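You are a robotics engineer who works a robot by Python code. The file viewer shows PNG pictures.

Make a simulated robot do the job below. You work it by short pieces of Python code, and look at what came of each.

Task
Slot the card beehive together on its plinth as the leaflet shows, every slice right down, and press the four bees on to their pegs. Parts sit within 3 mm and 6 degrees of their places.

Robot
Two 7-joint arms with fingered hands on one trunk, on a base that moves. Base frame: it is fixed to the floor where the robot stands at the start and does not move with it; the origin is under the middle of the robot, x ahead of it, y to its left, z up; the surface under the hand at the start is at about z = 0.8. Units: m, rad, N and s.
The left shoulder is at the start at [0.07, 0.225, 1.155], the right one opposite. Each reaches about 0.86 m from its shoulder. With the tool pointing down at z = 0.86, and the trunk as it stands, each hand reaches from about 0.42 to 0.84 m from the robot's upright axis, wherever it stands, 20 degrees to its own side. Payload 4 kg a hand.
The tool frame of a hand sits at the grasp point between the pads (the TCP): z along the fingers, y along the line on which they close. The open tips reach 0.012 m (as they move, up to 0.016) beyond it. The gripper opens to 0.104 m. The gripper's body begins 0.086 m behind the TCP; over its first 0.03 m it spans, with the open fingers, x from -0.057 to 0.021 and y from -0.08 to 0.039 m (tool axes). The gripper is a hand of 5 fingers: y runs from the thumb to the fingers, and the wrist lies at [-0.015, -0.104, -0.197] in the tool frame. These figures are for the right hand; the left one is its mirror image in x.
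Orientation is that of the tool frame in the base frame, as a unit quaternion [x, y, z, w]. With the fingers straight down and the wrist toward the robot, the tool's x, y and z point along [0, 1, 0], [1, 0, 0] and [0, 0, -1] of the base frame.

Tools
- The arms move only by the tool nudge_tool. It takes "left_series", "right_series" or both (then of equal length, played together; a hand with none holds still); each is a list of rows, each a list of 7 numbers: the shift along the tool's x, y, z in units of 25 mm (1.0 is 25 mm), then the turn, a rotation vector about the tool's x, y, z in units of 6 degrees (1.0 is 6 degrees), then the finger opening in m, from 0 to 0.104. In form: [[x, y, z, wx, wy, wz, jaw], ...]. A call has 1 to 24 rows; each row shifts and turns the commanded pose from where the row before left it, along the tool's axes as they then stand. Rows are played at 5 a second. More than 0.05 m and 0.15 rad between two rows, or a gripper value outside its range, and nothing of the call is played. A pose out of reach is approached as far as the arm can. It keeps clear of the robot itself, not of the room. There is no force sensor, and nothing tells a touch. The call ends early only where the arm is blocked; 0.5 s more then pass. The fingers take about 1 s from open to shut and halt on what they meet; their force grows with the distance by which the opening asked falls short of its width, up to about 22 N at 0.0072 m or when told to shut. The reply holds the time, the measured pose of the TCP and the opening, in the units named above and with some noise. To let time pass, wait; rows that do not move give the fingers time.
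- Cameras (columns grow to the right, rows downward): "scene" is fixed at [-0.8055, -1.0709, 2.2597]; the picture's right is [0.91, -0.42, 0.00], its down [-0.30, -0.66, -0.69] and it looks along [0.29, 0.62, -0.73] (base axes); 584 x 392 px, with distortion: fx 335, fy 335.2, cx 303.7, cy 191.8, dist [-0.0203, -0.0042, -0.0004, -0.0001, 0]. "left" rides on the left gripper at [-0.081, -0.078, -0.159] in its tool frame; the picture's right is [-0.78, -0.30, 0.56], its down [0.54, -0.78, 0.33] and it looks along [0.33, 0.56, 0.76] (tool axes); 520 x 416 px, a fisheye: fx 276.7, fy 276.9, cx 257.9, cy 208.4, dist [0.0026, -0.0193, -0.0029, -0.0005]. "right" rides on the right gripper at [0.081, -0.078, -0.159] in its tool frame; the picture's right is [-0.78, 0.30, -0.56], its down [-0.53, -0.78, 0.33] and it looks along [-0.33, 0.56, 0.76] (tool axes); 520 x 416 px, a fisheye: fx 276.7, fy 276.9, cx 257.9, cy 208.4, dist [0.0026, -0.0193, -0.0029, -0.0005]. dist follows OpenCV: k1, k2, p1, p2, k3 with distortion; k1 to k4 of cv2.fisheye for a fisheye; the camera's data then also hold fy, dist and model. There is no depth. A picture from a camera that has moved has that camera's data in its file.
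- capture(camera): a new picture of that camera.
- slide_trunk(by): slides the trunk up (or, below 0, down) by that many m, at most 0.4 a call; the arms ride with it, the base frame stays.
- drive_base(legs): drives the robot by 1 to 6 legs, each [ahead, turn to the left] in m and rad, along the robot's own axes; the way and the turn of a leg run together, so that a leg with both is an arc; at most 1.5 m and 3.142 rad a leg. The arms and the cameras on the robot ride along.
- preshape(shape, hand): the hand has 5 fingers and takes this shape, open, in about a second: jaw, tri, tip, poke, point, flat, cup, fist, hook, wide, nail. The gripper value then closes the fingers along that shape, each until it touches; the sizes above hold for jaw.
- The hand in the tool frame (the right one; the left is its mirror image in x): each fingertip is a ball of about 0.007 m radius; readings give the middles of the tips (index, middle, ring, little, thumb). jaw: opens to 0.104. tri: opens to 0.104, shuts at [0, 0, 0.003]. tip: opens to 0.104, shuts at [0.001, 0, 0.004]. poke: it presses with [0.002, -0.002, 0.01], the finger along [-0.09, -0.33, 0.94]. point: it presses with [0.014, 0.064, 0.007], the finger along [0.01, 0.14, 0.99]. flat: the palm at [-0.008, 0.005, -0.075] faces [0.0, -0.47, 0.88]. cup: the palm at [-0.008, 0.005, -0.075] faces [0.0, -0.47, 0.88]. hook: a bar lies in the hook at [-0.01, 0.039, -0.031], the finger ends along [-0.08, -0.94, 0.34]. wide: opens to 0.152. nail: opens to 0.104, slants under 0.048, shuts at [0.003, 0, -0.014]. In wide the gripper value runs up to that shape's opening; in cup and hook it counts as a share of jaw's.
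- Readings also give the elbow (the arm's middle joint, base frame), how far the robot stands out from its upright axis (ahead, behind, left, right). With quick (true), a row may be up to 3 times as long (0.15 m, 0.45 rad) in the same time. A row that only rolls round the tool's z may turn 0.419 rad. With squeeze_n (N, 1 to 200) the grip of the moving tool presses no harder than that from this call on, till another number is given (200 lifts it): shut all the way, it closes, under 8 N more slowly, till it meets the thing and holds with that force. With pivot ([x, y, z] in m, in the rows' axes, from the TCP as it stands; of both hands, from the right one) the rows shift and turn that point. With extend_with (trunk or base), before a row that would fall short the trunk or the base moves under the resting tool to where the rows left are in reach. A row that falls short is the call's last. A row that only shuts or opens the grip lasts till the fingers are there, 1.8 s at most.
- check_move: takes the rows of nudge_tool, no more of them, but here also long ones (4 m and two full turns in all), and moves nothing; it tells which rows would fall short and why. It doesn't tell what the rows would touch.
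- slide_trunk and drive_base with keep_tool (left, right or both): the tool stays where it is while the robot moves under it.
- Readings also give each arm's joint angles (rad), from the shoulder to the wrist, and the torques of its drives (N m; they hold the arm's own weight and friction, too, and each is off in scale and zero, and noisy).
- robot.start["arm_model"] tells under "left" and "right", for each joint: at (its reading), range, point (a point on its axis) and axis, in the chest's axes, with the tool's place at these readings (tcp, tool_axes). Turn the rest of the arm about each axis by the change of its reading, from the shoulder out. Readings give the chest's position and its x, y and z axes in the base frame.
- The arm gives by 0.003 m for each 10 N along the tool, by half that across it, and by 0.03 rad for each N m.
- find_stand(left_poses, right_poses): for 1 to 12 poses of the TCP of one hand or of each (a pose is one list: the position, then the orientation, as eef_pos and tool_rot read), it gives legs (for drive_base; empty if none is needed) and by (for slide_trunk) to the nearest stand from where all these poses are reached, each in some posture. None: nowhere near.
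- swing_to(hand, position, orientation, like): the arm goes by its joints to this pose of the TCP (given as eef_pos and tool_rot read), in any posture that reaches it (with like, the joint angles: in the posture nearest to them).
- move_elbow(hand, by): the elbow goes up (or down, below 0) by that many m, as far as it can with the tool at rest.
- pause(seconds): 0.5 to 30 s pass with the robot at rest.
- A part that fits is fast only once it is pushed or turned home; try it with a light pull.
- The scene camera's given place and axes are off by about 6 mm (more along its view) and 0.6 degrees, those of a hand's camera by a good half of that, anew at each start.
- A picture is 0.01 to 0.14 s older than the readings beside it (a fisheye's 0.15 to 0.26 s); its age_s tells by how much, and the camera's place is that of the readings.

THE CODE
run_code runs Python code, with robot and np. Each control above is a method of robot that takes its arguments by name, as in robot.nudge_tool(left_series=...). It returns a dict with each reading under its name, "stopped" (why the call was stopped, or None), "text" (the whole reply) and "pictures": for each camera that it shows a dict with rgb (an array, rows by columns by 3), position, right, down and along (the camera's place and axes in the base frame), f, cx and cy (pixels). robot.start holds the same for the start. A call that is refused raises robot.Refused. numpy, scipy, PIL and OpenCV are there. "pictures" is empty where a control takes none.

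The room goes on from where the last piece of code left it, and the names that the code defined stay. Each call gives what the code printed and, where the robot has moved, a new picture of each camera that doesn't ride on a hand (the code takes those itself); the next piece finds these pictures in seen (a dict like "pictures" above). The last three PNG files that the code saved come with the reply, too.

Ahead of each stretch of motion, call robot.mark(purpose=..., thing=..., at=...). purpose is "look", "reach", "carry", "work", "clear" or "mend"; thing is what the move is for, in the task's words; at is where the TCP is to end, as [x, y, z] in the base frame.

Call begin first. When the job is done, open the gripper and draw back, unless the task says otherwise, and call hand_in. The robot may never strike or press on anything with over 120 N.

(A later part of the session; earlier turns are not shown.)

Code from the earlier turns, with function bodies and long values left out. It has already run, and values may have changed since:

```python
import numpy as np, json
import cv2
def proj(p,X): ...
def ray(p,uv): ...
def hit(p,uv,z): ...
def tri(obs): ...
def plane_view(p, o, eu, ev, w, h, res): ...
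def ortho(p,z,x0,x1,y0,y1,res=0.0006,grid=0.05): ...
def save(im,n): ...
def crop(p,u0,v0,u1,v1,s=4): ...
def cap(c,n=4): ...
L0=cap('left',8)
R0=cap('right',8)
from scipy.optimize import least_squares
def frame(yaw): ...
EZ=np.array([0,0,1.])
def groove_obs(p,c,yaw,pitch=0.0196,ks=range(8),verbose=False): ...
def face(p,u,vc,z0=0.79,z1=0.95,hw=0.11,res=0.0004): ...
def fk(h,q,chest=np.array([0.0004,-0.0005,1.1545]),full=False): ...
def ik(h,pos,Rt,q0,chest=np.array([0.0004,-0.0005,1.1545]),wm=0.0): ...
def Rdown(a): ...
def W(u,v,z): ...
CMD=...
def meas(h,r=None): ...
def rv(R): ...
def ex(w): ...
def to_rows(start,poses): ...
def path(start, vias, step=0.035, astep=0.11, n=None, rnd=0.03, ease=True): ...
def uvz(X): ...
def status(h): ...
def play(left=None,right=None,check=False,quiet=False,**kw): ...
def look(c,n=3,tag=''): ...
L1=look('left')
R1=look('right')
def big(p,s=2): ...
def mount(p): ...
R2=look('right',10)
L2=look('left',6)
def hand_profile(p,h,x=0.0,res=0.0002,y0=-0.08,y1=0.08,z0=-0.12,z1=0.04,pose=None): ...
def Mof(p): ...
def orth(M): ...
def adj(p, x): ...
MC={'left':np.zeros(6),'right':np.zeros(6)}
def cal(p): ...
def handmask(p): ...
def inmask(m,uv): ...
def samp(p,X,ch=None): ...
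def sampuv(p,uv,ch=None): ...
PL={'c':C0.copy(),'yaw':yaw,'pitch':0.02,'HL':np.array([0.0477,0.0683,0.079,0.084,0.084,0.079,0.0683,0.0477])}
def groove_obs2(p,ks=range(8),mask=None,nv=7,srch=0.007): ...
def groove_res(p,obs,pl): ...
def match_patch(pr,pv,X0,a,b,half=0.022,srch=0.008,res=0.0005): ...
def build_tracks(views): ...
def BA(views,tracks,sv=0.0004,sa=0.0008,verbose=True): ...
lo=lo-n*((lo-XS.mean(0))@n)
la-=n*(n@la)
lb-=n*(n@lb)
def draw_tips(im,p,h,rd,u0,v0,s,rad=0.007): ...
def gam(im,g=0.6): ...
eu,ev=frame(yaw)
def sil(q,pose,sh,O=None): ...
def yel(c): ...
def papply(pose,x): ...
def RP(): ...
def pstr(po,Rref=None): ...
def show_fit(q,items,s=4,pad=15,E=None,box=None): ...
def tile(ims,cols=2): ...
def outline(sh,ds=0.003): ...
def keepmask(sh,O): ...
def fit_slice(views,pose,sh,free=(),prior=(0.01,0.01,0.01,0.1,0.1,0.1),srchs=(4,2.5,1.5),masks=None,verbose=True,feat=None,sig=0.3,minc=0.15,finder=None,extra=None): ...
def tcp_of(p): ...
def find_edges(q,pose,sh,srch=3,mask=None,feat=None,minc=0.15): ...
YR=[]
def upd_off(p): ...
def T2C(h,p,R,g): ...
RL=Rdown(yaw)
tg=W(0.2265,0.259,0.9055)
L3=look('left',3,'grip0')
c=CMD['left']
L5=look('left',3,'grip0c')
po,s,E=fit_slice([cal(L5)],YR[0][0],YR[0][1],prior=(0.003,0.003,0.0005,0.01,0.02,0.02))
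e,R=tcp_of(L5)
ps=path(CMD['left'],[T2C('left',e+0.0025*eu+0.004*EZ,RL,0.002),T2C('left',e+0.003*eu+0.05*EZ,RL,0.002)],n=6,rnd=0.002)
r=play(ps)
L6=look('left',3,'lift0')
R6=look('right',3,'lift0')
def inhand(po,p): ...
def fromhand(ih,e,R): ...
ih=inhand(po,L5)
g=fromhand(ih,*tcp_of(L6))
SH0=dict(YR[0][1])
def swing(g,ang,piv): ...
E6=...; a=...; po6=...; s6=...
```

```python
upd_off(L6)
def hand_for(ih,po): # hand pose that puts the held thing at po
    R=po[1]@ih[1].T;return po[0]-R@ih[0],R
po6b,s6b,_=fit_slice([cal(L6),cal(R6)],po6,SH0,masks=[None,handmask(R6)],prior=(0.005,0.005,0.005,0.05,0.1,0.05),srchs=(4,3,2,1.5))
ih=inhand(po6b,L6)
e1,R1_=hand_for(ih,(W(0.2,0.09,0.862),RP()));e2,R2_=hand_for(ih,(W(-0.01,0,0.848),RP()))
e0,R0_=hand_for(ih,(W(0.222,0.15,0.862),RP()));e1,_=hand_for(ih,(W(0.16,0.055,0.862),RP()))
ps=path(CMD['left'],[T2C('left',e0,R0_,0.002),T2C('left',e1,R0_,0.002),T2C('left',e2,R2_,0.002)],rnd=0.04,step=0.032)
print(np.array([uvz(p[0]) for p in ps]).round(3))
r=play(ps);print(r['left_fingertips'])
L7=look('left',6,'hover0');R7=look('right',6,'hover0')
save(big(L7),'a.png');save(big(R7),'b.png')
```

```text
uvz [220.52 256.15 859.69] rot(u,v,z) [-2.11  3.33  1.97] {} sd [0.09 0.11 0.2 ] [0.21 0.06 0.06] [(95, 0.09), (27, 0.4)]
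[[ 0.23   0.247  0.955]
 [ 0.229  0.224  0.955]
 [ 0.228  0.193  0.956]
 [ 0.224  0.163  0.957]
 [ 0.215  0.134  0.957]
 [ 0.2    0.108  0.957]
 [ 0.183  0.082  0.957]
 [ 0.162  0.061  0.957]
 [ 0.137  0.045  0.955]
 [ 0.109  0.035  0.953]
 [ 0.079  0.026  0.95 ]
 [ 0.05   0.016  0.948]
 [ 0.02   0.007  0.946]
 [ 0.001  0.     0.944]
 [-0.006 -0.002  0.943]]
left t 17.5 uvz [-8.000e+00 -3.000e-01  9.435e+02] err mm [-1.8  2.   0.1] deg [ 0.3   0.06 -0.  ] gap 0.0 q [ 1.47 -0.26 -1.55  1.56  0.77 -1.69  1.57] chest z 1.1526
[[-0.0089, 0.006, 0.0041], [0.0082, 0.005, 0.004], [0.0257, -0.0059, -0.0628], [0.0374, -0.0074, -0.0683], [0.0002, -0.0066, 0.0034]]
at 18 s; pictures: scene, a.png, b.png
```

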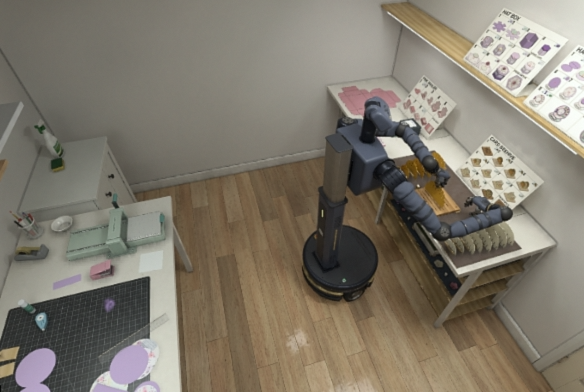

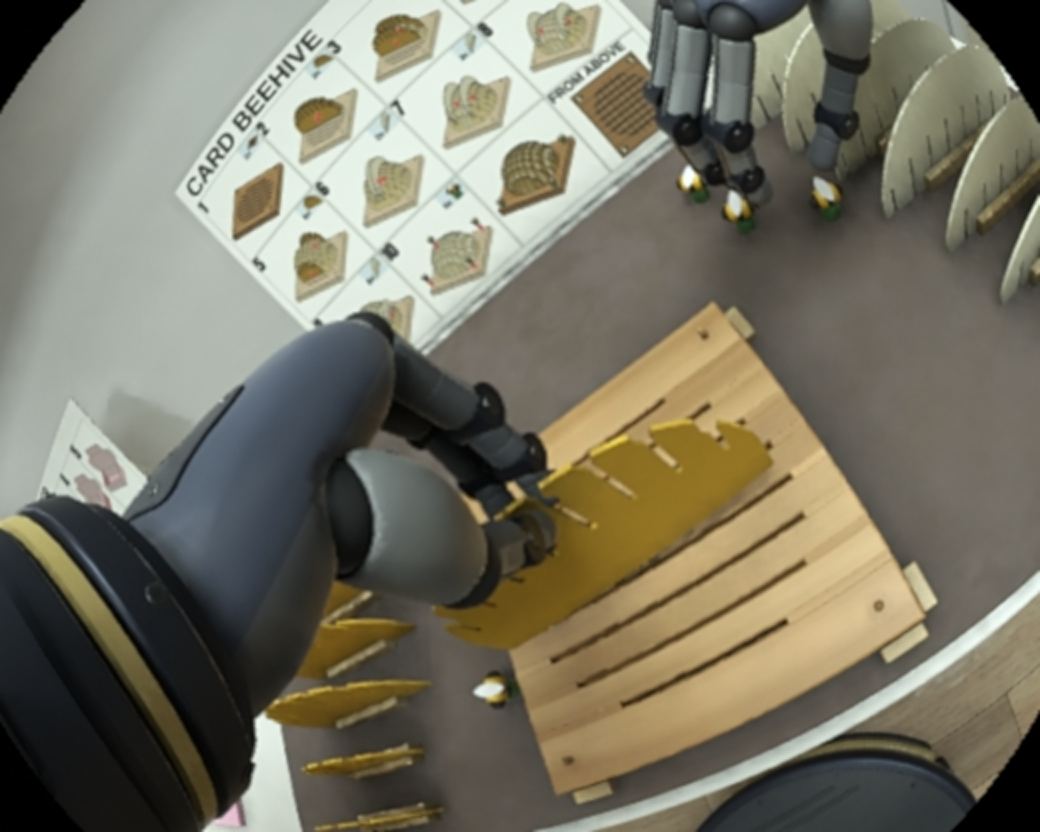

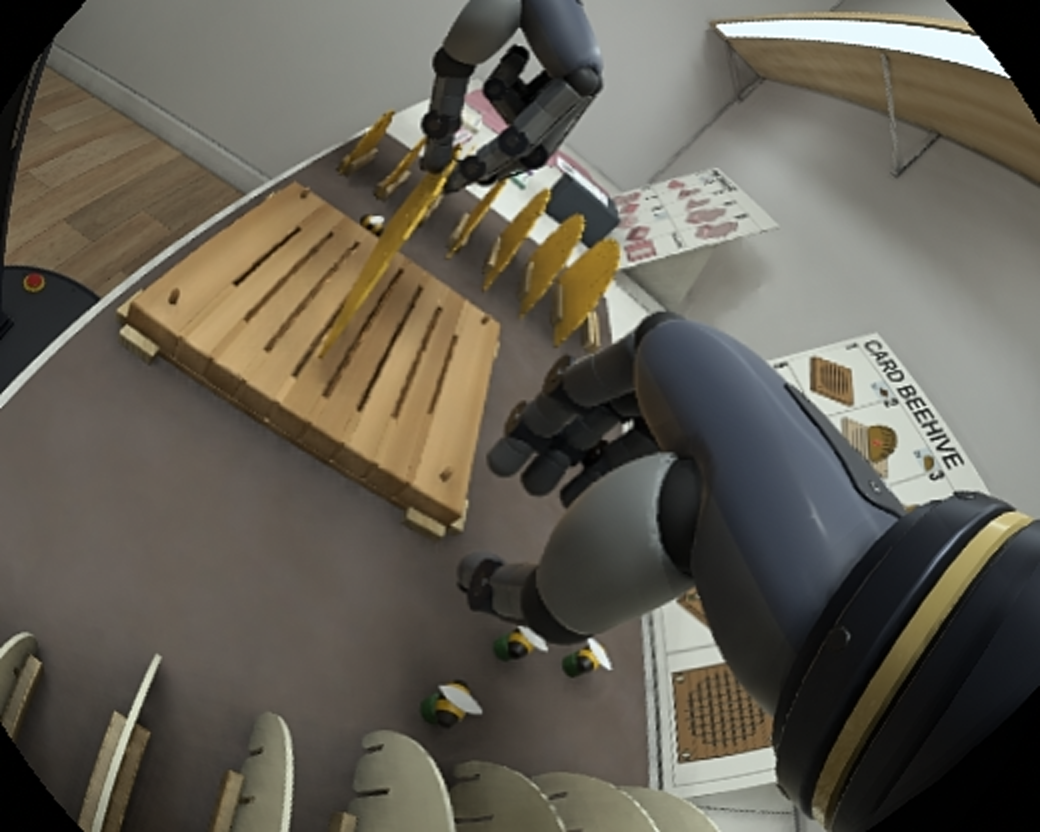

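```python
a=draw_tips(gam(crop(L7,215,200,315,310,8),0.7),L7,'left',L7['read'],215,200,8)
b=draw_tips(gam(crop(R7,190,20,300,130,8),0.7),R7,'left',R7['read'],190,20,8)
save(tile([a,b]),'a.png')
g=fromhand(ih,*tcp_of(L7));piv=tcp_of(L7)[0]
for a in (0,4,-4):
    g2=swing(g,EZ*np.radians(a),piv)
    po7,s7,E7=fit_slice([cal(L7)],g2,SH0,prior=(0.005,0.005,0.003,0.05,0.1,0.1),srchs=(6,5,3,2,1.5))
save(show_fit(cal(L7),[(po7,s7)],6,E=E7[0]),'b.png');save(show_fit(cal(R7),[(po7,s7)],8),'c.png')
```

```text
uvz [-15.08   2.17 848.02] rot(u,v,z) [1.96 2.12 5.37] {} sd [0.1  0.12 0.25] [0.24 0.08 0.08] [(84, 0.15)]
  uvz [-15.08   2.17 848.01] rot(u,v,z) [1.95 2.14 5.37] {} sd [0.1  0.12 0.25] [0.24 0.08 0.08] [(85, 0.16)]
  uvz [-15.1    2.16 848.06] rot(u,v,z) [1.87 2.15 5.34] {} sd [0.09 0.13 0.25] [0.24 0.08 0.08] [(84, 0.15)]
at 18 s; pictures: a.png, b.png, c.png
```

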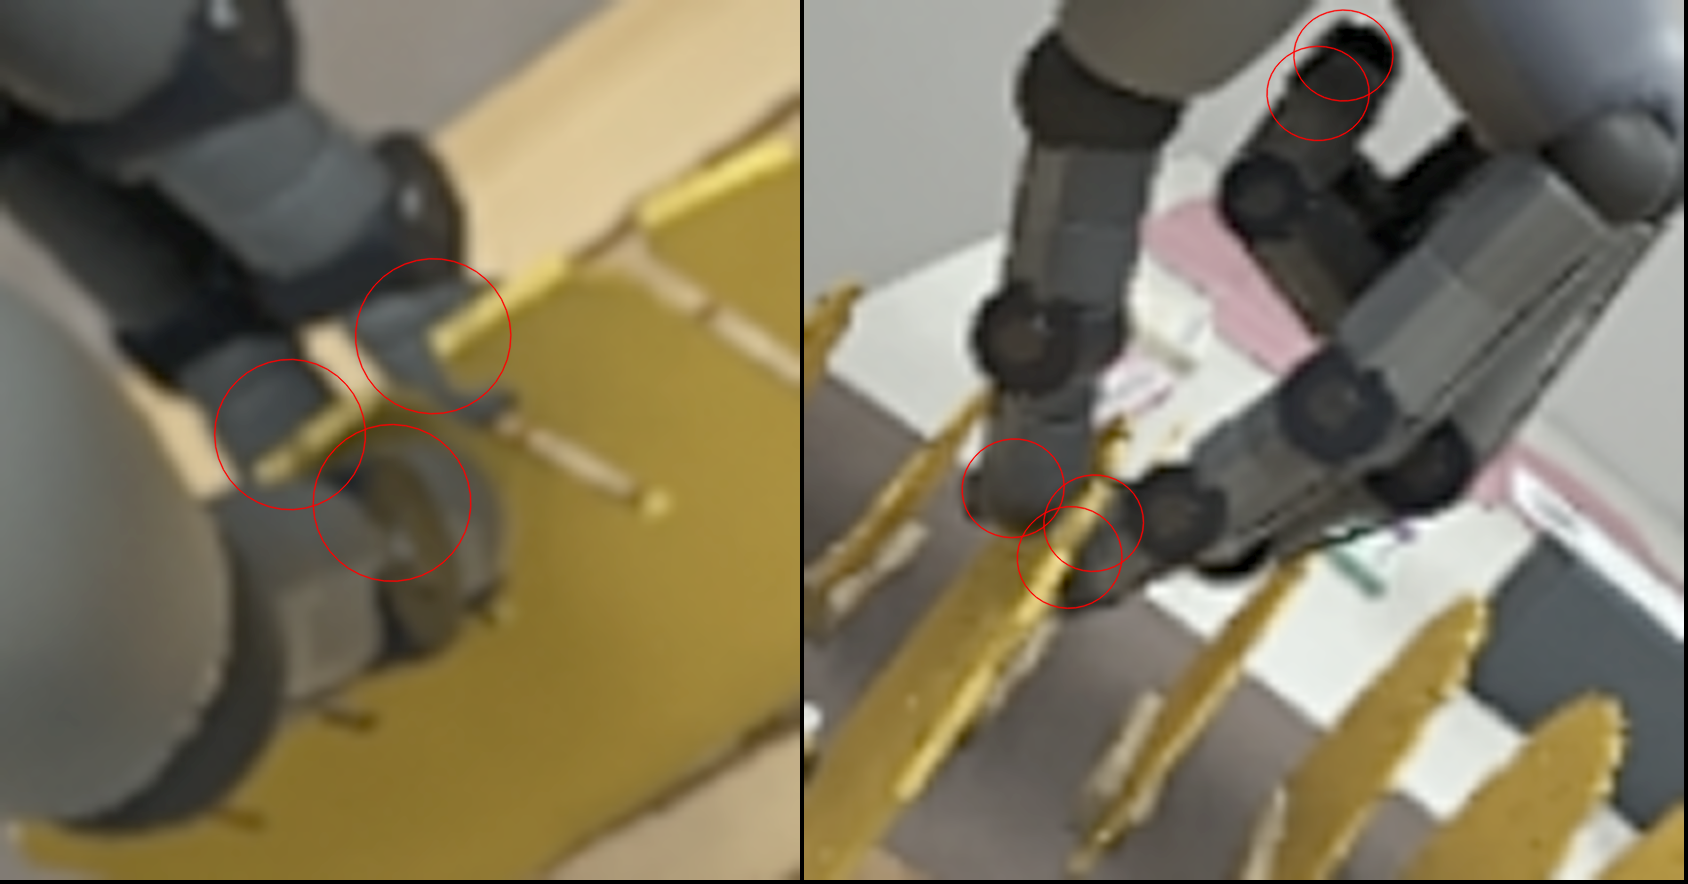

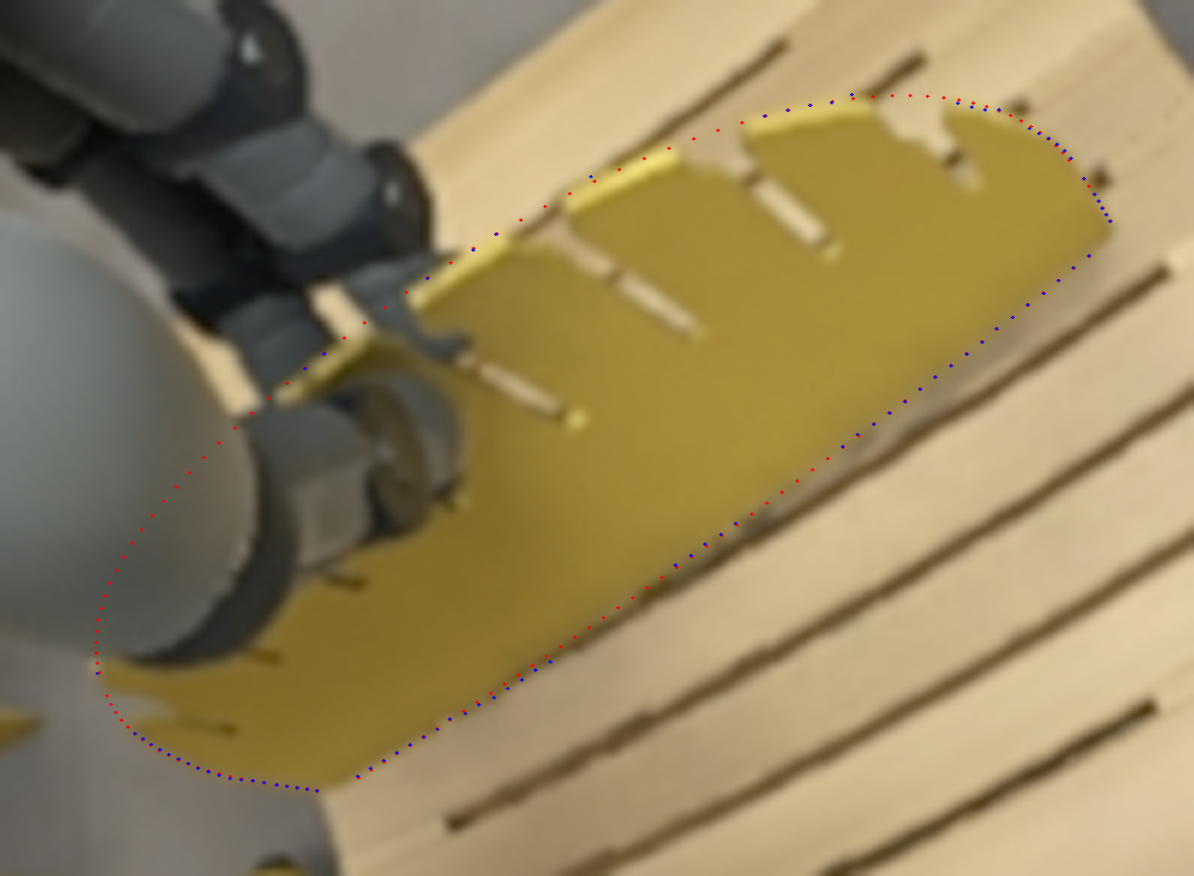

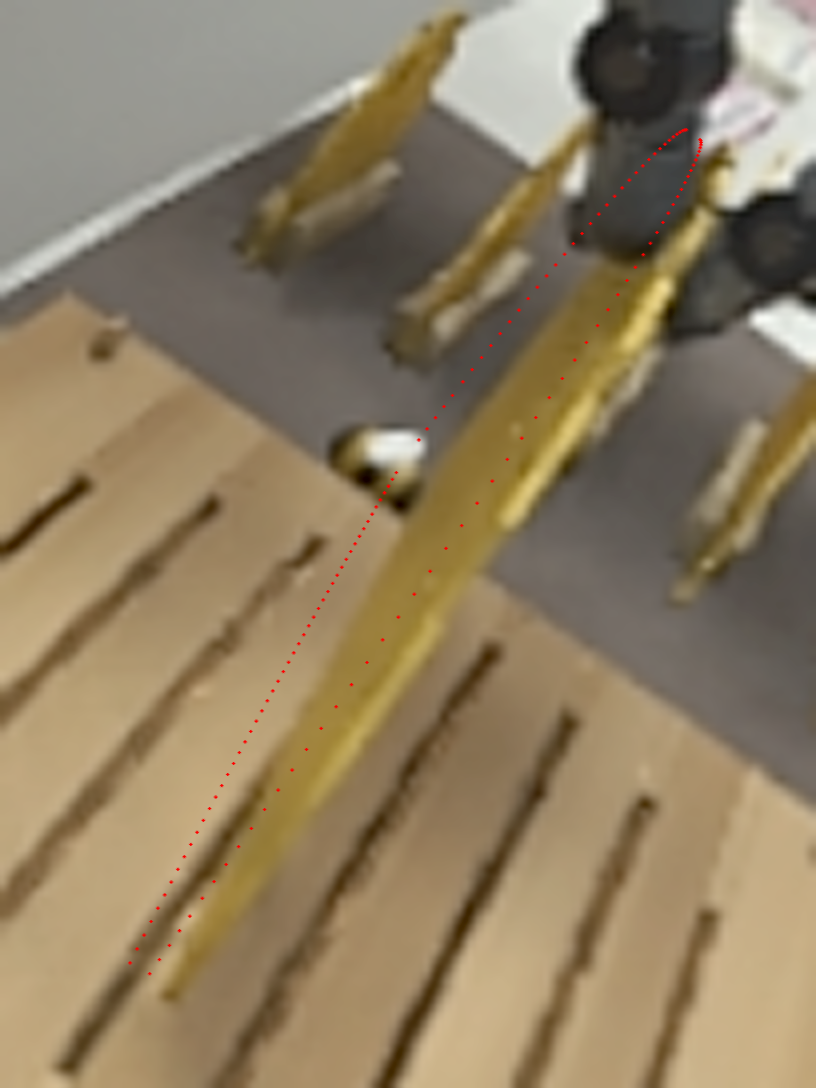

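```python
def slice_mask(q,items,m=None,grow=5):
    m=handmask(q) if m is None else m.copy()
    z=np.zeros_like(m)
    for po,sh in items:
        uv=sil(q,po,sh)[1];cv2.fillConvexPoly(z,cv2.convexHull(np.round(uv).astype(np.int32)),1)
    z=cv2.dilate(z,cv2.getStructuringElement(cv2.MORPH_ELLIPSE,(2*grow+1,2*grow+1)));m[z>0]=0;return m
def yellow_mask(q,m=None,grow=2):
    m=handmask(q) if m is None else m.copy()
    z=((yel(q['f32'])>0.45)&(q['f32'][...,0]>70)).astype(np.uint8);z=cv2.morphologyEx(z,cv2.MORPH_OPEN,np.ones((3,3)))
    z=cv2.dilate(z,np.ones((2*grow+1,2*grow+1)));m[z>0]=0;return m
def handmask(p):
    m=np.ones((416,520),np.uint8)
    g=p['read'][p['cam']+'_finger_gap']
    if g>0.05: poly=np.array([(520,240),(450,248),(400,190),(345,152),(320,152),(262,172),(238,225),(226,280),(205,340),(222,356),(290,335),(350,300),(385,320),(385,416),(520,416)])
    elif g>0.008: poly=np.array([(520,240),(450,248),(400,190),(345,152),(320,152),(275,174),(250,200),(238,232),(225,285),(245,312),(285,325),(350,300),(385,320),(385,416),(520,416)])
    else: poly=np.array([(520,240),(450,248),(400,190),(345,152),(320,152),(266,190),(240,218),(234,245),(235,280),(275,305),(300,310),(350,300),(385,320),(385,416),(520,416)])
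    if p['cam']=='left': poly=poly*[-1,1]+[516,0]; poly[poly[:,0]<0,0]=0
    cv2.fillPoly(m,[poly.astype(np.int32)],0)
    I,J=np.meshgrid(np.arange(520),np.arange(416)); m[np.hypot(I-258,J-208)>275]=0
    m[:4]=0;m[-4:]=0;m[:,:4]=0;m[:,-4:]=0
    return m
BV=[L0,R0,L1,R1,R2,L2,L3,L6,L7]
L7['gobs']=groove_obs2(cal(L7),mask=slice_mask(cal(L7),[(po7,s7)],grow=2),ks=[0,1,2,3,6,7]);print(len(L7['gobs']))
TR=build_tracks(BV);print(len(TR))
BA(BV,TR,sv=0.0002,sa=0.0004)
for p in BV:
    if p is not L7: p['gobs']=groove_obs2(cal(p))
L7['gobs']=groove_obs2(cal(L7),mask=slice_mask(cal(L7),[(po7,s7)],grow=2),ks=[0,1,2,3,6,7])
XS=np.array([t['X'] for t in TR]);n=np.linalg.svd(XS-XS.mean(0))[2][2];lo=lo-n*((lo-XS.mean(0))@n);la-=n*(n@la);lb-=n*(n@lb)
TR=build_tracks(BV);BA(BV,TR,sv=0.0002,sa=0.0004)
```

```text
27
32
left [2.03 2.8  1.2 ] [-0.028 -0.167  0.145] sd [1.19 1.22 1.38] [0.067 0.057 0.055]
right [-4.19  2.98 -1.52] [-0.146  0.465  0.516] sd [1.59 0.8  1.32] [0.071 0.062 0.058]
plinth [ 0.4451 -0.2109  0.8246] -8.31 0.01999 [0.0475 0.0682 0.079  0.0838] sd [0.47 0.48 1.91] 0.073
0 left start [-0.17  0.13 -0.53] [-0.01   0.003  0.007] 61 0.33 64 0.3
1 right start [-0.01 -0.01 -0.09] [ 0.013 -0.015 -0.029] 72 0.39 38 0.3
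2 left  [ 0.19 -0.06 -0.02] [0.009 0.013 0.007] 12 0.17 48 0.33
3 right  [ 0.39 -0.11 -0.09] [0.002 0.062 0.081] 72 0.4 46 0.41
4 right  [-0.4   0.13  0.19] [-0.016 -0.023 -0.013] 72 0.5 8 0.47
5 left  [0.07 0.12 0.05] [-0.008  0.003  0.003] 0  16 0.23
6 left grip0 [-0.3  -0.37 -0.06] [ 0.017 -0.01  -0.015] 0  10 0.5
7 left lift0 [0.73 0.39 0.27] [-0.025  0.009  0.018] 0  20 0.7
8 left hover0 [-0.21 -0.2   0.14] [ 0.015 -0.02  -0.019] 27 0.39 56 0.22
left [1.88 2.81 1.17] [-0.    -0.14   0.154] sd [1.18 1.22 1.37] [0.067 0.056 0.054]
right [-4.2   2.91 -1.63] [-0.168  0.475  0.53 ] sd [1.58 0.79 1.31] [0.071 0.062 0.058]
plinth [ 0.4451 -0.211   0.8247] -8.338 0.01999 [0.0475 0.0682 0.079  0.0838] sd [0.47 0.48 1.9 ] 0.073
0 left start [-0.15  0.14 -0.48] [-0.012  0.001  0.008] 61 0.33 66 0.31
1 right start [-0.01 -0.02 -0.09] [ 0.014 -0.014 -0.028] 72 0.39 40 0.34
2 left  [ 0.22 -0.08  0.03] [0.01  0.012 0.006] 12 0.17 48 0.28
3 right  [ 0.39 -0.09 -0.11] [-0.     0.062  0.084] 72 0.41 46 0.38
4 right  [-0.4   0.12  0.2 ] [-0.015 -0.024 -0.014] 72 0.51 10 0.41
5 left  [0.05 0.11 0.07] [-0.008  0.001  0.001] 0  16 0.23
6 left grip0 [-0.3  -0.35 -0.06] [ 0.017 -0.01  -0.015] 0  10 0.46
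7 left lift0 [0.53 0.42 0.17] [-0.023  0.01   0.019] 0  18 0.64
8 left hover0 [-0.19 -0.19  0.13] [ 0.016 -0.015 -0.019] 27 0.38 58 0.34
at 18 s; pictures: none, as the robot has not moved
```

```python
C0=PL['c'].copy();yaw=PL['yaw'];eu,ev=frame(yaw);RL=Rdown(yaw);ZP=C0[2]
R7['gobs']=groove_obs2(cal(R7),mask=yellow_mask(cal(R7),grow=3),ks=[0,1,2,5,6,7])
def refine_view(p,sv=0.0003,sa=0.0006,verbose=True):
    x0=p.get('dx',np.zeros(6))
    f=lambda x:np.r_[x[:3]/sv,x[3:]/sa,groove_res(adj(p,MC[p['cam']]+x),p['gobs'],PL)]
    s=least_squares(f,x0,loss='soft_l1',f_scale=1.5,x_scale=0.001);p['dx']=s.x
    if verbose: print('  view',p['cam'],len(p['gobs']),(s.x[:3]*1e3).round(2),np.degrees(s.x[3:]).round(3),'rms',np.sqrt((s.fun[6:]**2).mean()).round(2) if len(p['gobs']) else '')
refine_view(R7)
po7,s7,E7=fit_slice([cal(L7)],po7,SH0,prior=(0.005,0.005,0.005,0.05,0.1,0.1),srchs=(4,3,2,1.5))
po7,s7,E7=fit_slice([cal(L7),cal(R7)],po7,SH0,free=('w','T','k','e','t'),prior=(0.005,0.005,0.005,0.05,0.1,0.1),srchs=(3,3,2,1.5))
save(show_fit(cal(L7),[(po7,s7)],6,E=E7[0]),'b.png');save(show_fit(cal(R7),[(po7,s7)],8,E=E7[1]),'c.png')
def slice_face(q,po,sh,res=0.0002,side=None):
    sg=np.sign((q['position']-po[0])@po[1][:,0]) if side is None else side
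    Hh=sh['T']+sh['k']*sh['w']+0.01;hw=sh['w']+0.008
    im=plane_view(q,po[0]+sg*sh['t']/2*po[1][:,0]+hw*po[1][:,1]+Hh*po[1][:,2],-po[1][:,1],-po[1][:,2],2*hw,Hh+0.01,res).copy()
    for a in outline(sh): cv2.circle(im,(int((hw-a[0])/res),int((Hh-a[1])/res)),1,(255,0,0),-1)
    for s_ in np.arange(-0.07,0.071,0.02): i=int(round((hw-s_)/res));cv2.line(im,(i,0),(i,im.shape[0]),(0,0,255),1)
    return im
save(slice_face(cal(L7),po7,s7),'a.png')
```

```text
view right 54 [-0.62 -0.04  0.1 ] [ 0.023 -0.113 -0.034] rms 0.94
  uvz [-12.56   2.12 845.54] rot(u,v,z) [2.   2.16 5.39] {} sd [0.11 0.11 0.24] [0.24 0.08 0.09] [(85, 0.16)]
  uvz [-10.81   4.32 840.54] rot(u,v,z) [1.99 2.69 5.31] {'w': 0.0848, 'T': 0.0163, 'k': 1.0403, 'e': 2.2721, 't': 0.0021} sd [0.09 0.12 0.35] [0.25 0.1  0.09] [(82, 0.14), (89, 0.28)]
at 18 s; pictures: b.png, c.png, a.png
```

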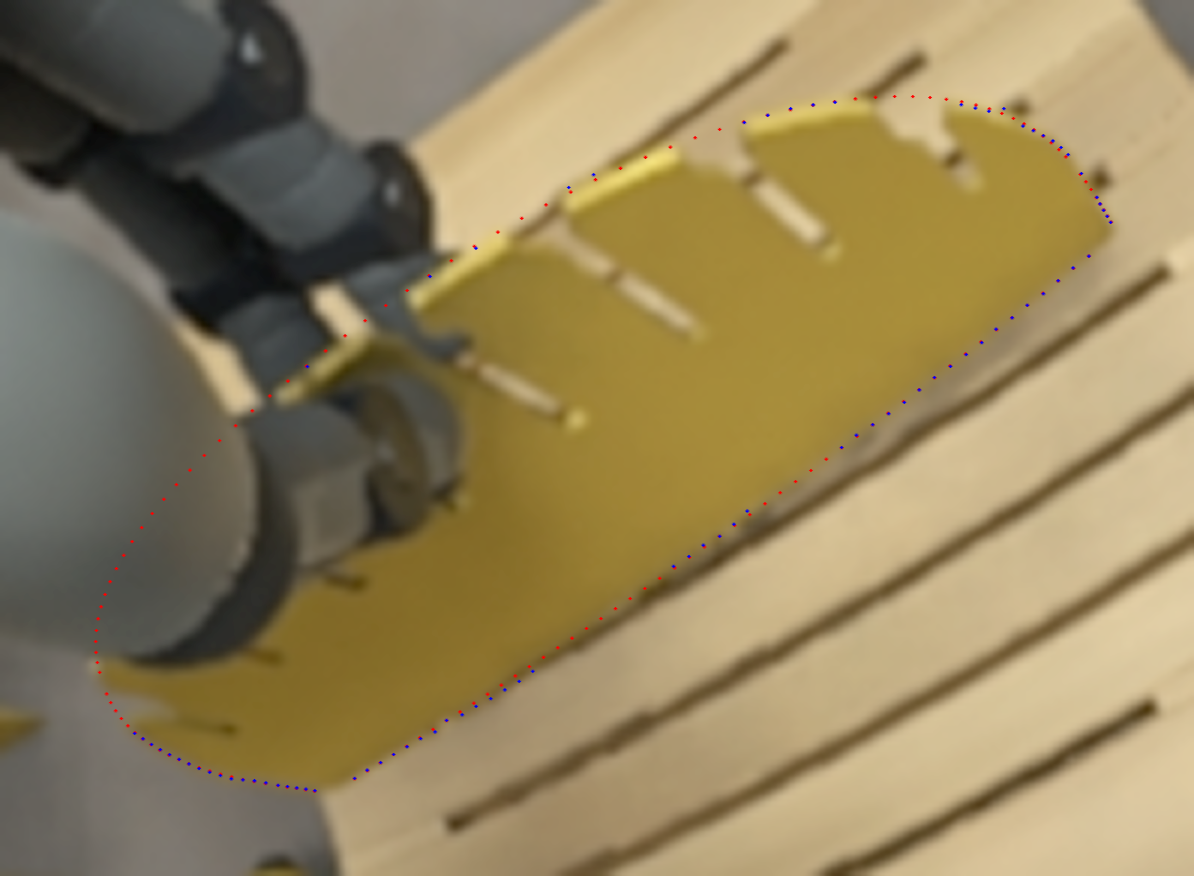

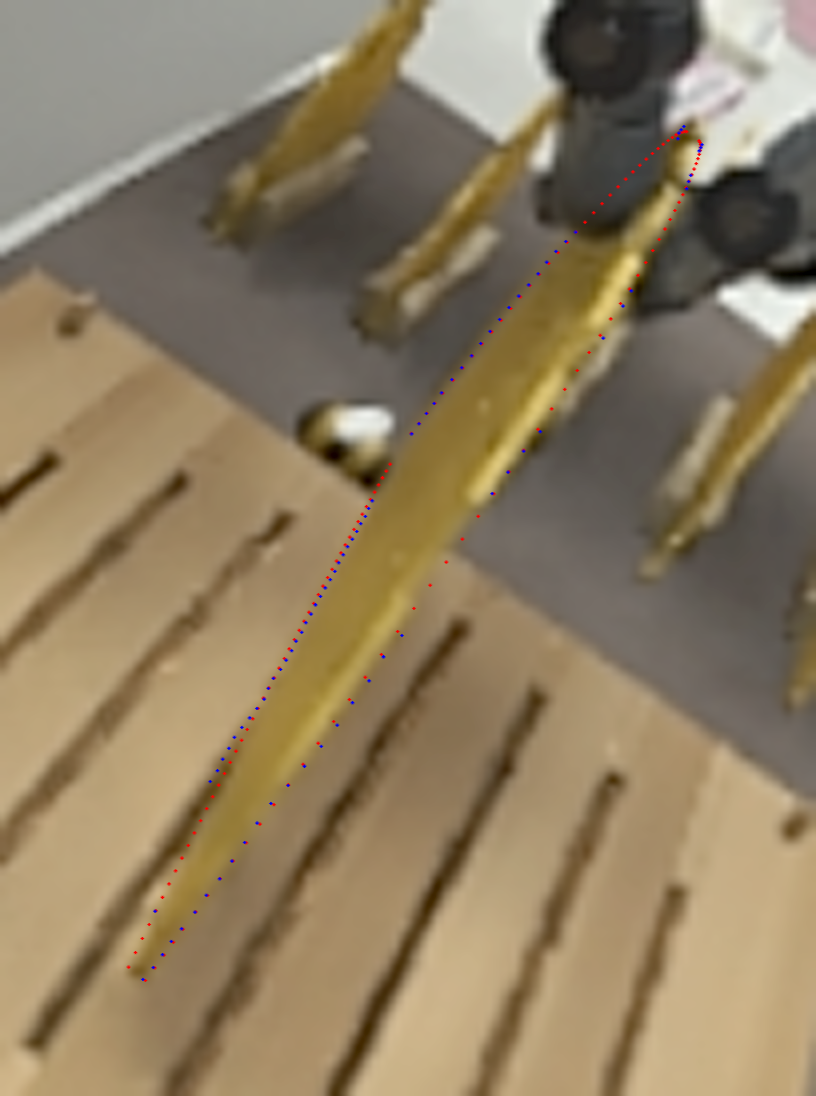

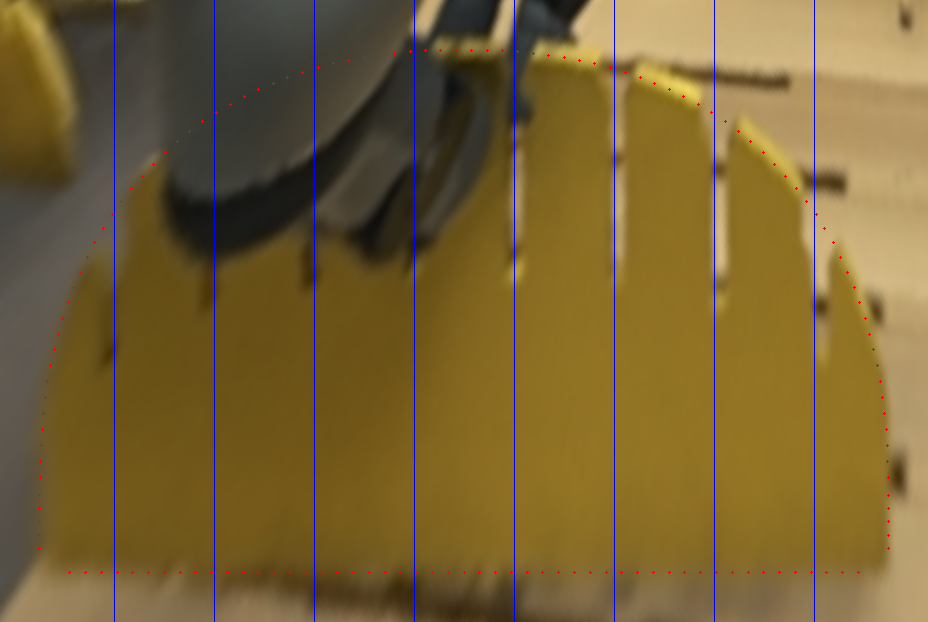

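```python
def groove_table(p):
    q=cal(p);out={}
    for o in p['gobs']:
        X=hit(q,o[3],ZP);d=uvz(X)
        if o[0]=='line': out.setdefault(o[1],[]).append(round((d[0]-(o[1]-3.5)*0.02)*1e3,2))
        else: out.setdefault(o[1],[]).append('e%+d:%.1f'%(o[2],(d[1]-o[2]*PL['HL'][o[1]])*1e3))
    for k in out: print('   ',k,[float(a) if not isinstance(a,str) else a for a in out[k]])
R7['dx']=R2['dx'].copy();R7['gobs']=groove_obs2(cal(R7),mask=yellow_mask(cal(R7),grow=3),ks=[0,1,2,5,6,7])
print('R2');groove_table(R2);print('R7');groove_table(R7);print('L7');groove_table(L7)
print(R7['position']-R2['position'],np.degrees(rv(orth(Mof(R7))@orth(Mof(R2)).T)))
def pl_view(q,z=None,u0=-0.11,u1=0.11,v0=-0.11,v1=0.11,res=0.00025):
    return plane_view(q,W(u1,v1,ZP if z is None else z),-ev,-eu,v1-v0,u1-u0,res).copy()
save(tile([pl_view(cal(R2),res=0.0003),pl_view(cal(R7),res=0.0003)]),'a.png')
save(hand_profile(cal(R7),'left',pose=tcp_of(L7),y0=-0.06,y1=0.06,z0=-0.09,z1=0.03,res=0.00012),'b.png')
```

```text
R2
    0 [0.08, 0.0, -0.02, -0.01, -0.0, 0.02, 0.04, 'e-1:0.3', 'e+1:0.5']
    1 [0.11, 0.1, 0.09, 0.1, -0.14, -0.07, 0.11, 'e-1:0.1', 'e+1:0.5']
    2 [0.07, -0.13, -0.11, -0.17, -0.25, -0.23, 0.12, 'e-1:-0.2', 'e+1:-0.1']
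    3 [0.25, 0.11, 0.28, 0.15, -0.03, 0.01, -0.1, 'e-1:0.1', 'e+1:-0.5']
    4 [-0.04, -0.11, -0.23, 0.18, -0.04, -0.32, -0.09, 'e-1:-0.1', 'e+1:-0.3']
    5 [0.06, 0.06, 0.06, 0.08, 0.06, 0.08, 0.02, 'e-1:-0.0', 'e+1:0.1']
    6 [0.18, 0.14, 0.12, -0.17, -0.16, -0.1, -0.06, 'e-1:0.1', 'e+1:-0.0']
    7 [-0.04, 0.09, -0.01, 0.07, 0.08, -0.14, -0.29, 'e-1:0.3', 'e+1:0.2']
R7
    0 [0.91, 0.94, 0.79, 0.9, 1.04, 1.25, 1.28, 'e-1:0.1', 'e+1:0.4']
    1 [0.49, 0.73, 0.76, 0.86, 1.11, 1.19, 1.31, 'e-1:0.2', 'e+1:1.3']
    2 [0.56, 0.49, 0.65, 0.41, 0.54, 0.41, 1.05, 'e-1:-0.4', 'e+1:0.8']
    5 [0.82, 0.95, 0.98, 0.93, 1.31, 1.52, 1.3, 'e-1:-0.3', 'e+1:-0.9']
    6 [0.88, 0.84, 0.9, 0.97, 1.1, 1.21, 1.26, 'e-1:0.1', 'e+1:0.7']
    7 [0.77, 0.95, 0.78, 0.83, 0.83, 0.8, 0.71, 'e-1:0.4', 'e+1:-0.0']
L7
    0 [-0.02, -0.02, -0.01, -0.08, 0.08, -0.08, -0.12, 'e-1:-0.3', 'e+1:-0.0']
    1 [0.04, 0.0, 0.03, -0.01, -0.06, -0.01, 0.21, 'e-1:-0.2', 'e+1:0.3']
    2 [0.03, -0.05, -0.02, 0.1, 0.06, 0.15, -0.1, 'e-1:-0.1', 'e+1:0.4']
[-5.55111512e-17 -4.00000000e-04  3.00000000e-04] [-0.02648368 -0.00500291 -0.09308318]
at 18 s; pictures: a.png, b.png
```

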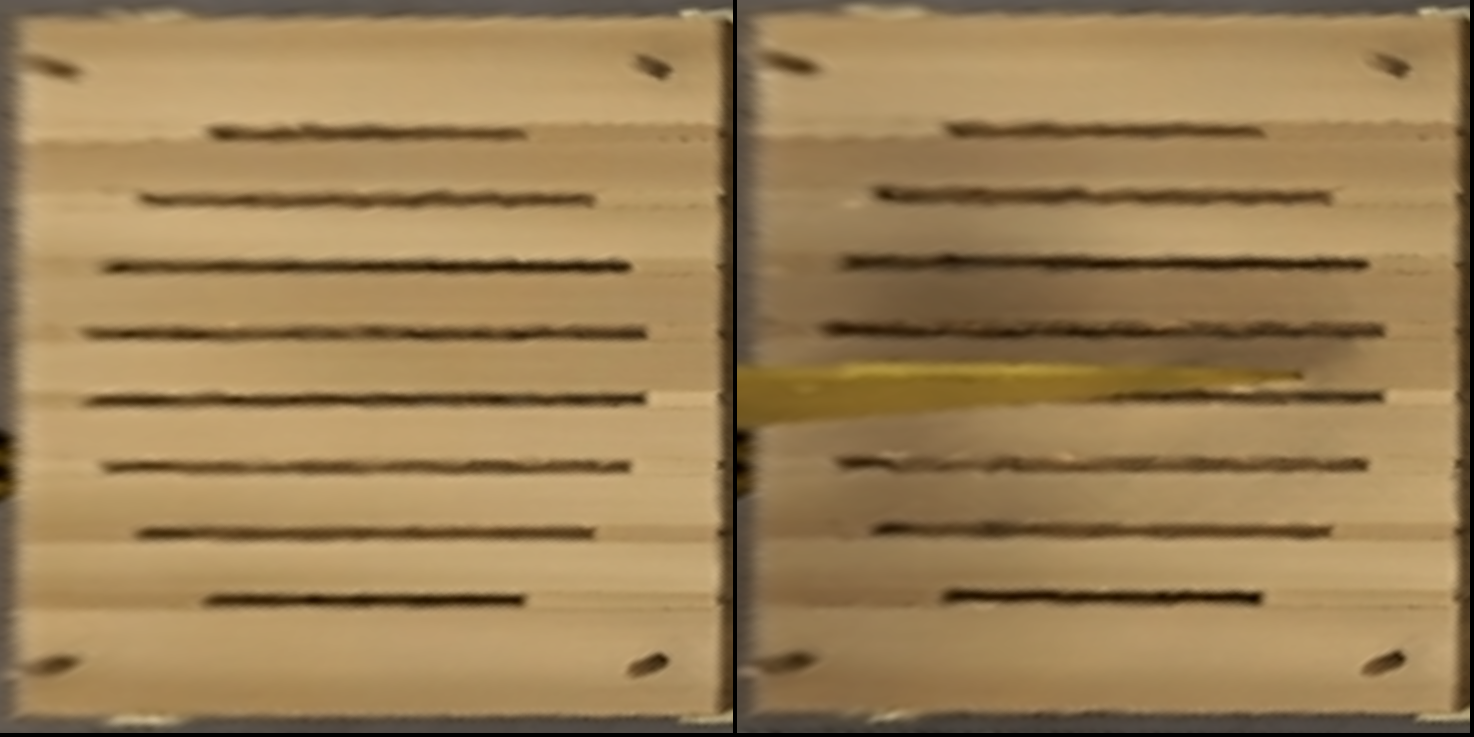

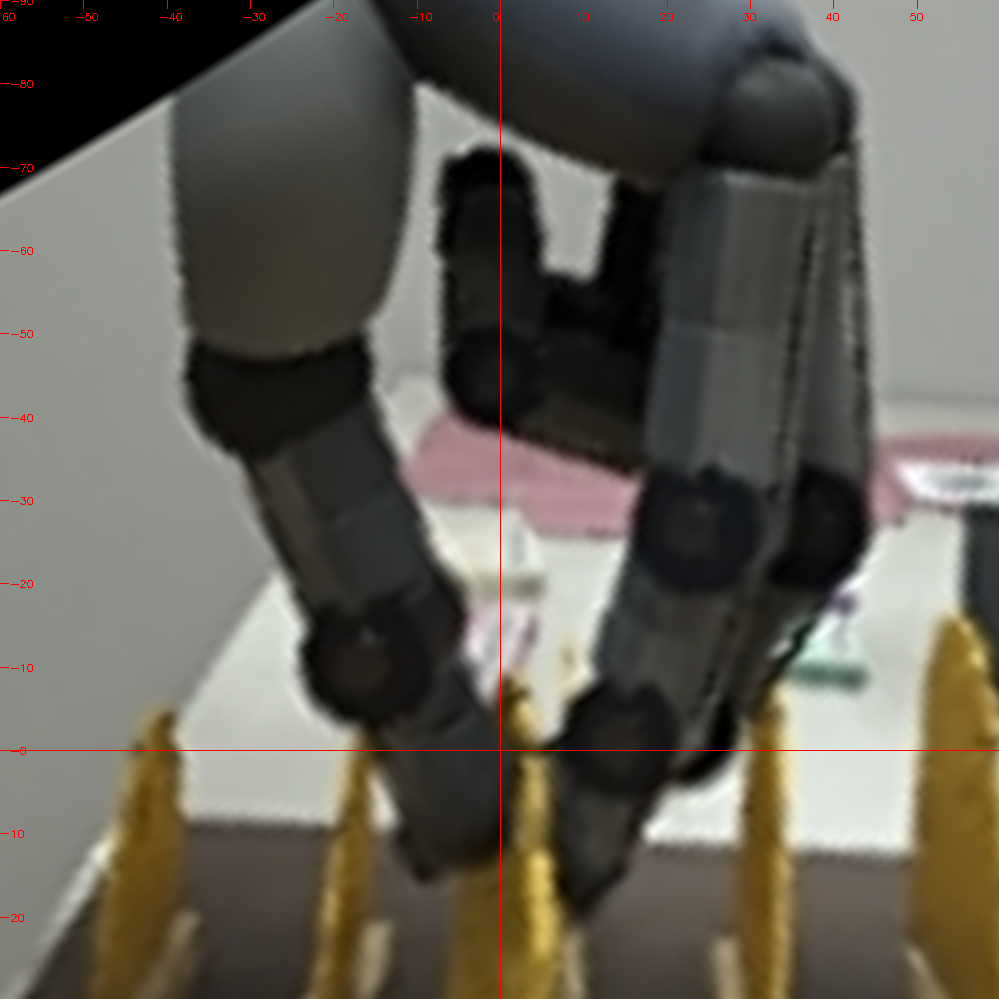

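```python
refine_view(R7,0.0005,0.0015);refine_view(L7,0.0005,0.0015)
SH0=dict(s7);SH0.update(w=0.0834,T=0.016,k=1.0403,t=0.0025)
po7,s7,E7=fit_slice([cal(L7),cal(R7)],po7,SH0,prior=(0.005,0.005,0.005,0.05,0.1,0.1),srchs=(3,2,1.5))
def tcp_cal(p):
    # hand pose consistent with the refined view
    q=adj(p,p.get('dx',np.zeros(6)));return tcp_of(q)
def rel_move(h,p,po,tgt,gap):
    # command that carries the held thing from po to tgt, as a relative move
    dR=tgt[1]@po[1].T;e,R=tcp_cal(p)
    e2=tgt[0]+dR@(e-po[0]);c=CMD[h]
    return (c[0]+(e2-e),dR@c[1],gap)
a=rel_move('left',L7,po7,(W(-0.01,0,ZP+0.007),RP()),0.002)
r=play(path(CMD['left'],[a],n=4));print(r['left_fingertips'])
def look2(tag,n=4,ksL=range(8),ksR=range(8)):
    out=[]
    for c,ks in(('left',ksL),('right',ksR)):
        p=look(c,n,tag);q=cal(p);p['gobs']=groove_obs2(q,mask=yellow_mask(q,grow=3),ks=ks);refine_view(p,0.0005,0.0015,False)
        q=cal(p);p['gobs']=groove_obs2(q,mask=yellow_mask(q,grow=3),ks=ks);refine_view(p,0.0005,0.0015);out.append(p)
    return out
L8,R8=look2('low0',ksL=[0,1,2],ksR=[0,1,2,4,5,6,7])
po8,s8,E8=fit_slice([cal(L8)],(W(-0.01,0,ZP+0.007),RP()),SH0,prior=(0.005,0.005,0.005,0.05,0.1,0.1),srchs=(5,3,2,1.5))
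po8,s8,E8=fit_slice([cal(L8),cal(R8)],po8,SH0,prior=(0.005,0.005,0.005,0.05,0.1,0.1),srchs=(3,2,1.5))
save(show_fit(cal(L8),[(po8,s8)],6,E=E8[0]),'a.png');save(show_fit(cal(R8),[(po8,s8)],8,E=E8[1]),'b.png');save(pl_view(cal(R8),u0=-0.04,u1=0.02,v0=-0.1,v1=0.2,res=0.0002),'c.png')
```

```text
view right 54 [-0.3   0.02  0.28] [ 0.057 -0.158 -0.097] rms 0.88
  view left 27 [-0.07 -0.09  0.37] [ 0.024 -0.017 -0.015] rms 0.33
  uvz [-11.09   3.75 841.94] rot(u,v,z) [2.41 2.84 5.48] {} sd [0.06 0.12 0.14] [0.18 0.06 0.04] [(83, 0.28), (90, 0.33)]
left t 18.6 uvz [-1.040e+01 -4.000e-01  9.332e+02] err mm [-0.6  2.4 -0. ] deg [0.08 0.35 0.18] gap 0.0 q [ 1.44 -0.2  -1.58  1.66  0.7  -1.61  1.57] chest z 1.1526
[[-0.0089, 0.006, 0.0041], [0.0082, 0.005, 0.004], [0.0257, -0.0059, -0.0628], [0.0374, -0.0074, -0.0683], [0.0002, -0.0066, 0.0034]]
  view left 27 [-0.48  0.3   0.04] [-0.096 -0.092 -0.05 ] rms 0.41
  view right 61 [-0.39  0.03  0.71] [ 0.027 -0.131 -0.046] rms 1.11
  uvz [-1.3220e+01  3.6000e-01  8.3291e+02] rot(u,v,z) [ 0.29  1.77 -0.19] {} sd [0.14 0.14 0.33] [0.3  0.09 0.13] [(90, 0.15)]
  uvz [-1.2040e+01  8.2000e-01  8.3015e+02] rot(u,v,z) [ 2.6  -0.29  0.77] {} sd [0.08 0.1  0.18] [0.18 0.09 0.04] [(83, 0.17), (58, 0.18)]
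at 19 s; pictures: scene, a.png, b.png, c.png
```

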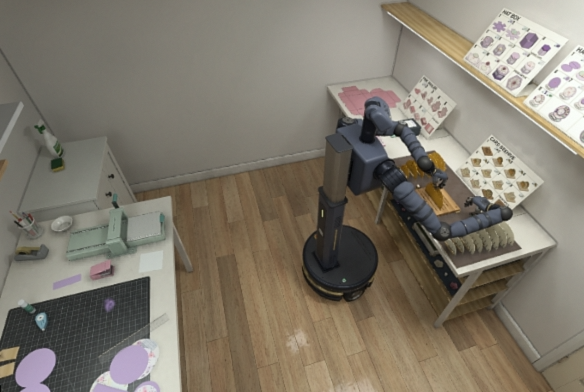

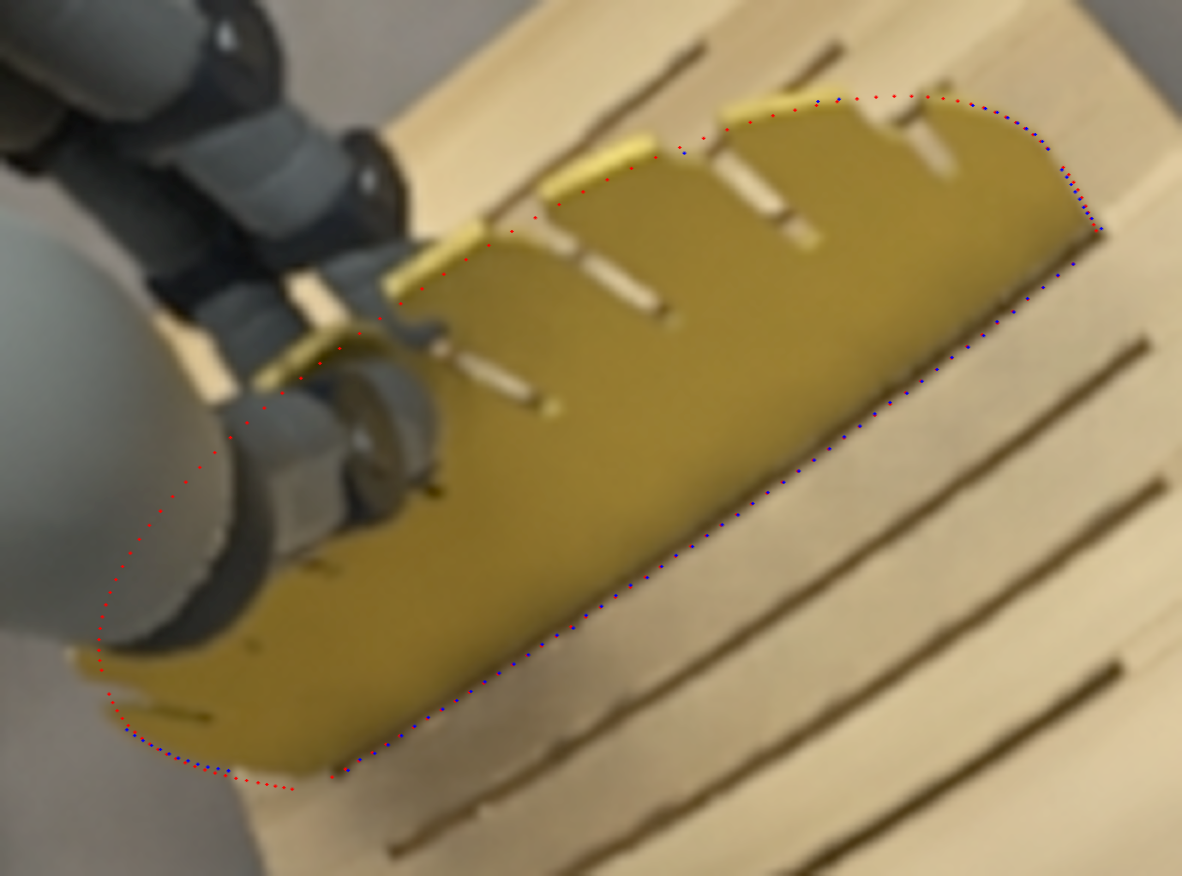

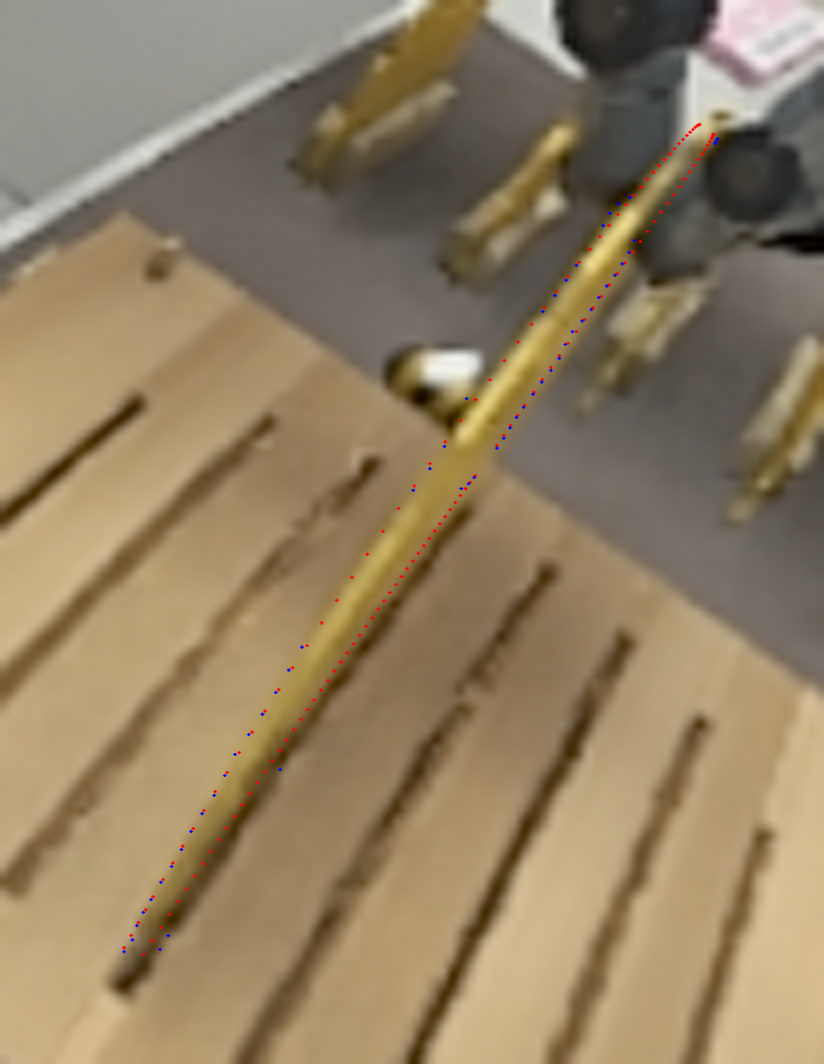

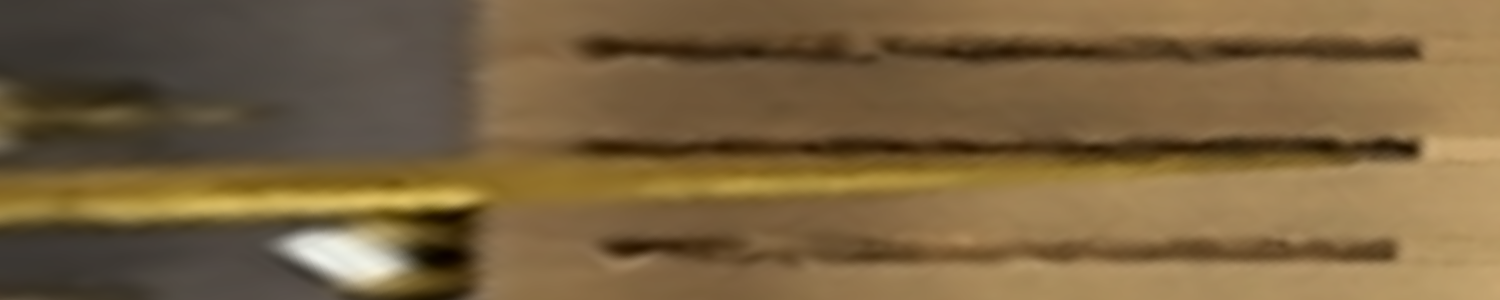

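```python
def wood_null(p):
    q=cal(p);U,V=np.meshgrid(np.linspace(-0.1,0.1,120),np.linspace(-0.1,0.1,120));X=C0+U[...,None]*eu+V[...,None]*ev
    uv=proj(q,X);ok=inmask(yellow_mask(q,grow=4),uv);C=sampuv(q,uv[ok]);C=C[C[:,0]-C[:,2]>15]
    A=np.c_[C[:,0],C[:,2],np.ones(len(C))];w=np.linalg.lstsq(A,C[:,1],rcond=None)[0];print(w,(A@w-C[:,1]).std());return w
ims=[]
for p,bx in((L7,(210,195,410,345)),(L8,(210,195,410,345)),(R7,(130,60,250,200)),(R8,(130,60,250,200))):
    w=wood_null(p);f=p['f32'];F=f[...,1]-w[0]*f[...,0]-w[1]*f[...,2]-w[2]
    im=np.clip(128+F*5,0,255).astype(np.uint8)[bx[1]:bx[3],bx[0]:bx[2]];ims.append(np.repeat(cv2.resize(im,None,fx=4,fy=4,interpolation=cv2.INTER_NEAREST)[...,None],3,2))
save(tile(ims),'a.png')
a=crop(L7,210,195,410,345,6);b=crop(L8,210,195,410,345,6)
save(np.stack([a[...,2],b[...,2],b[...,2]],-1),'b.png')
```

```text
[ 0.66857469  0.37384244 -6.18353929] 0.972836577857266
[ 0.65233584  0.39153878 -4.95019983] 1.012470452338795
[ 0.63119491  0.4107789  -6.05463274] 0.9155805860301993
[  0.73361764   0.27109144 -10.49637593] 1.2236297828826024
at 19 s; pictures: a.png, b.png
```

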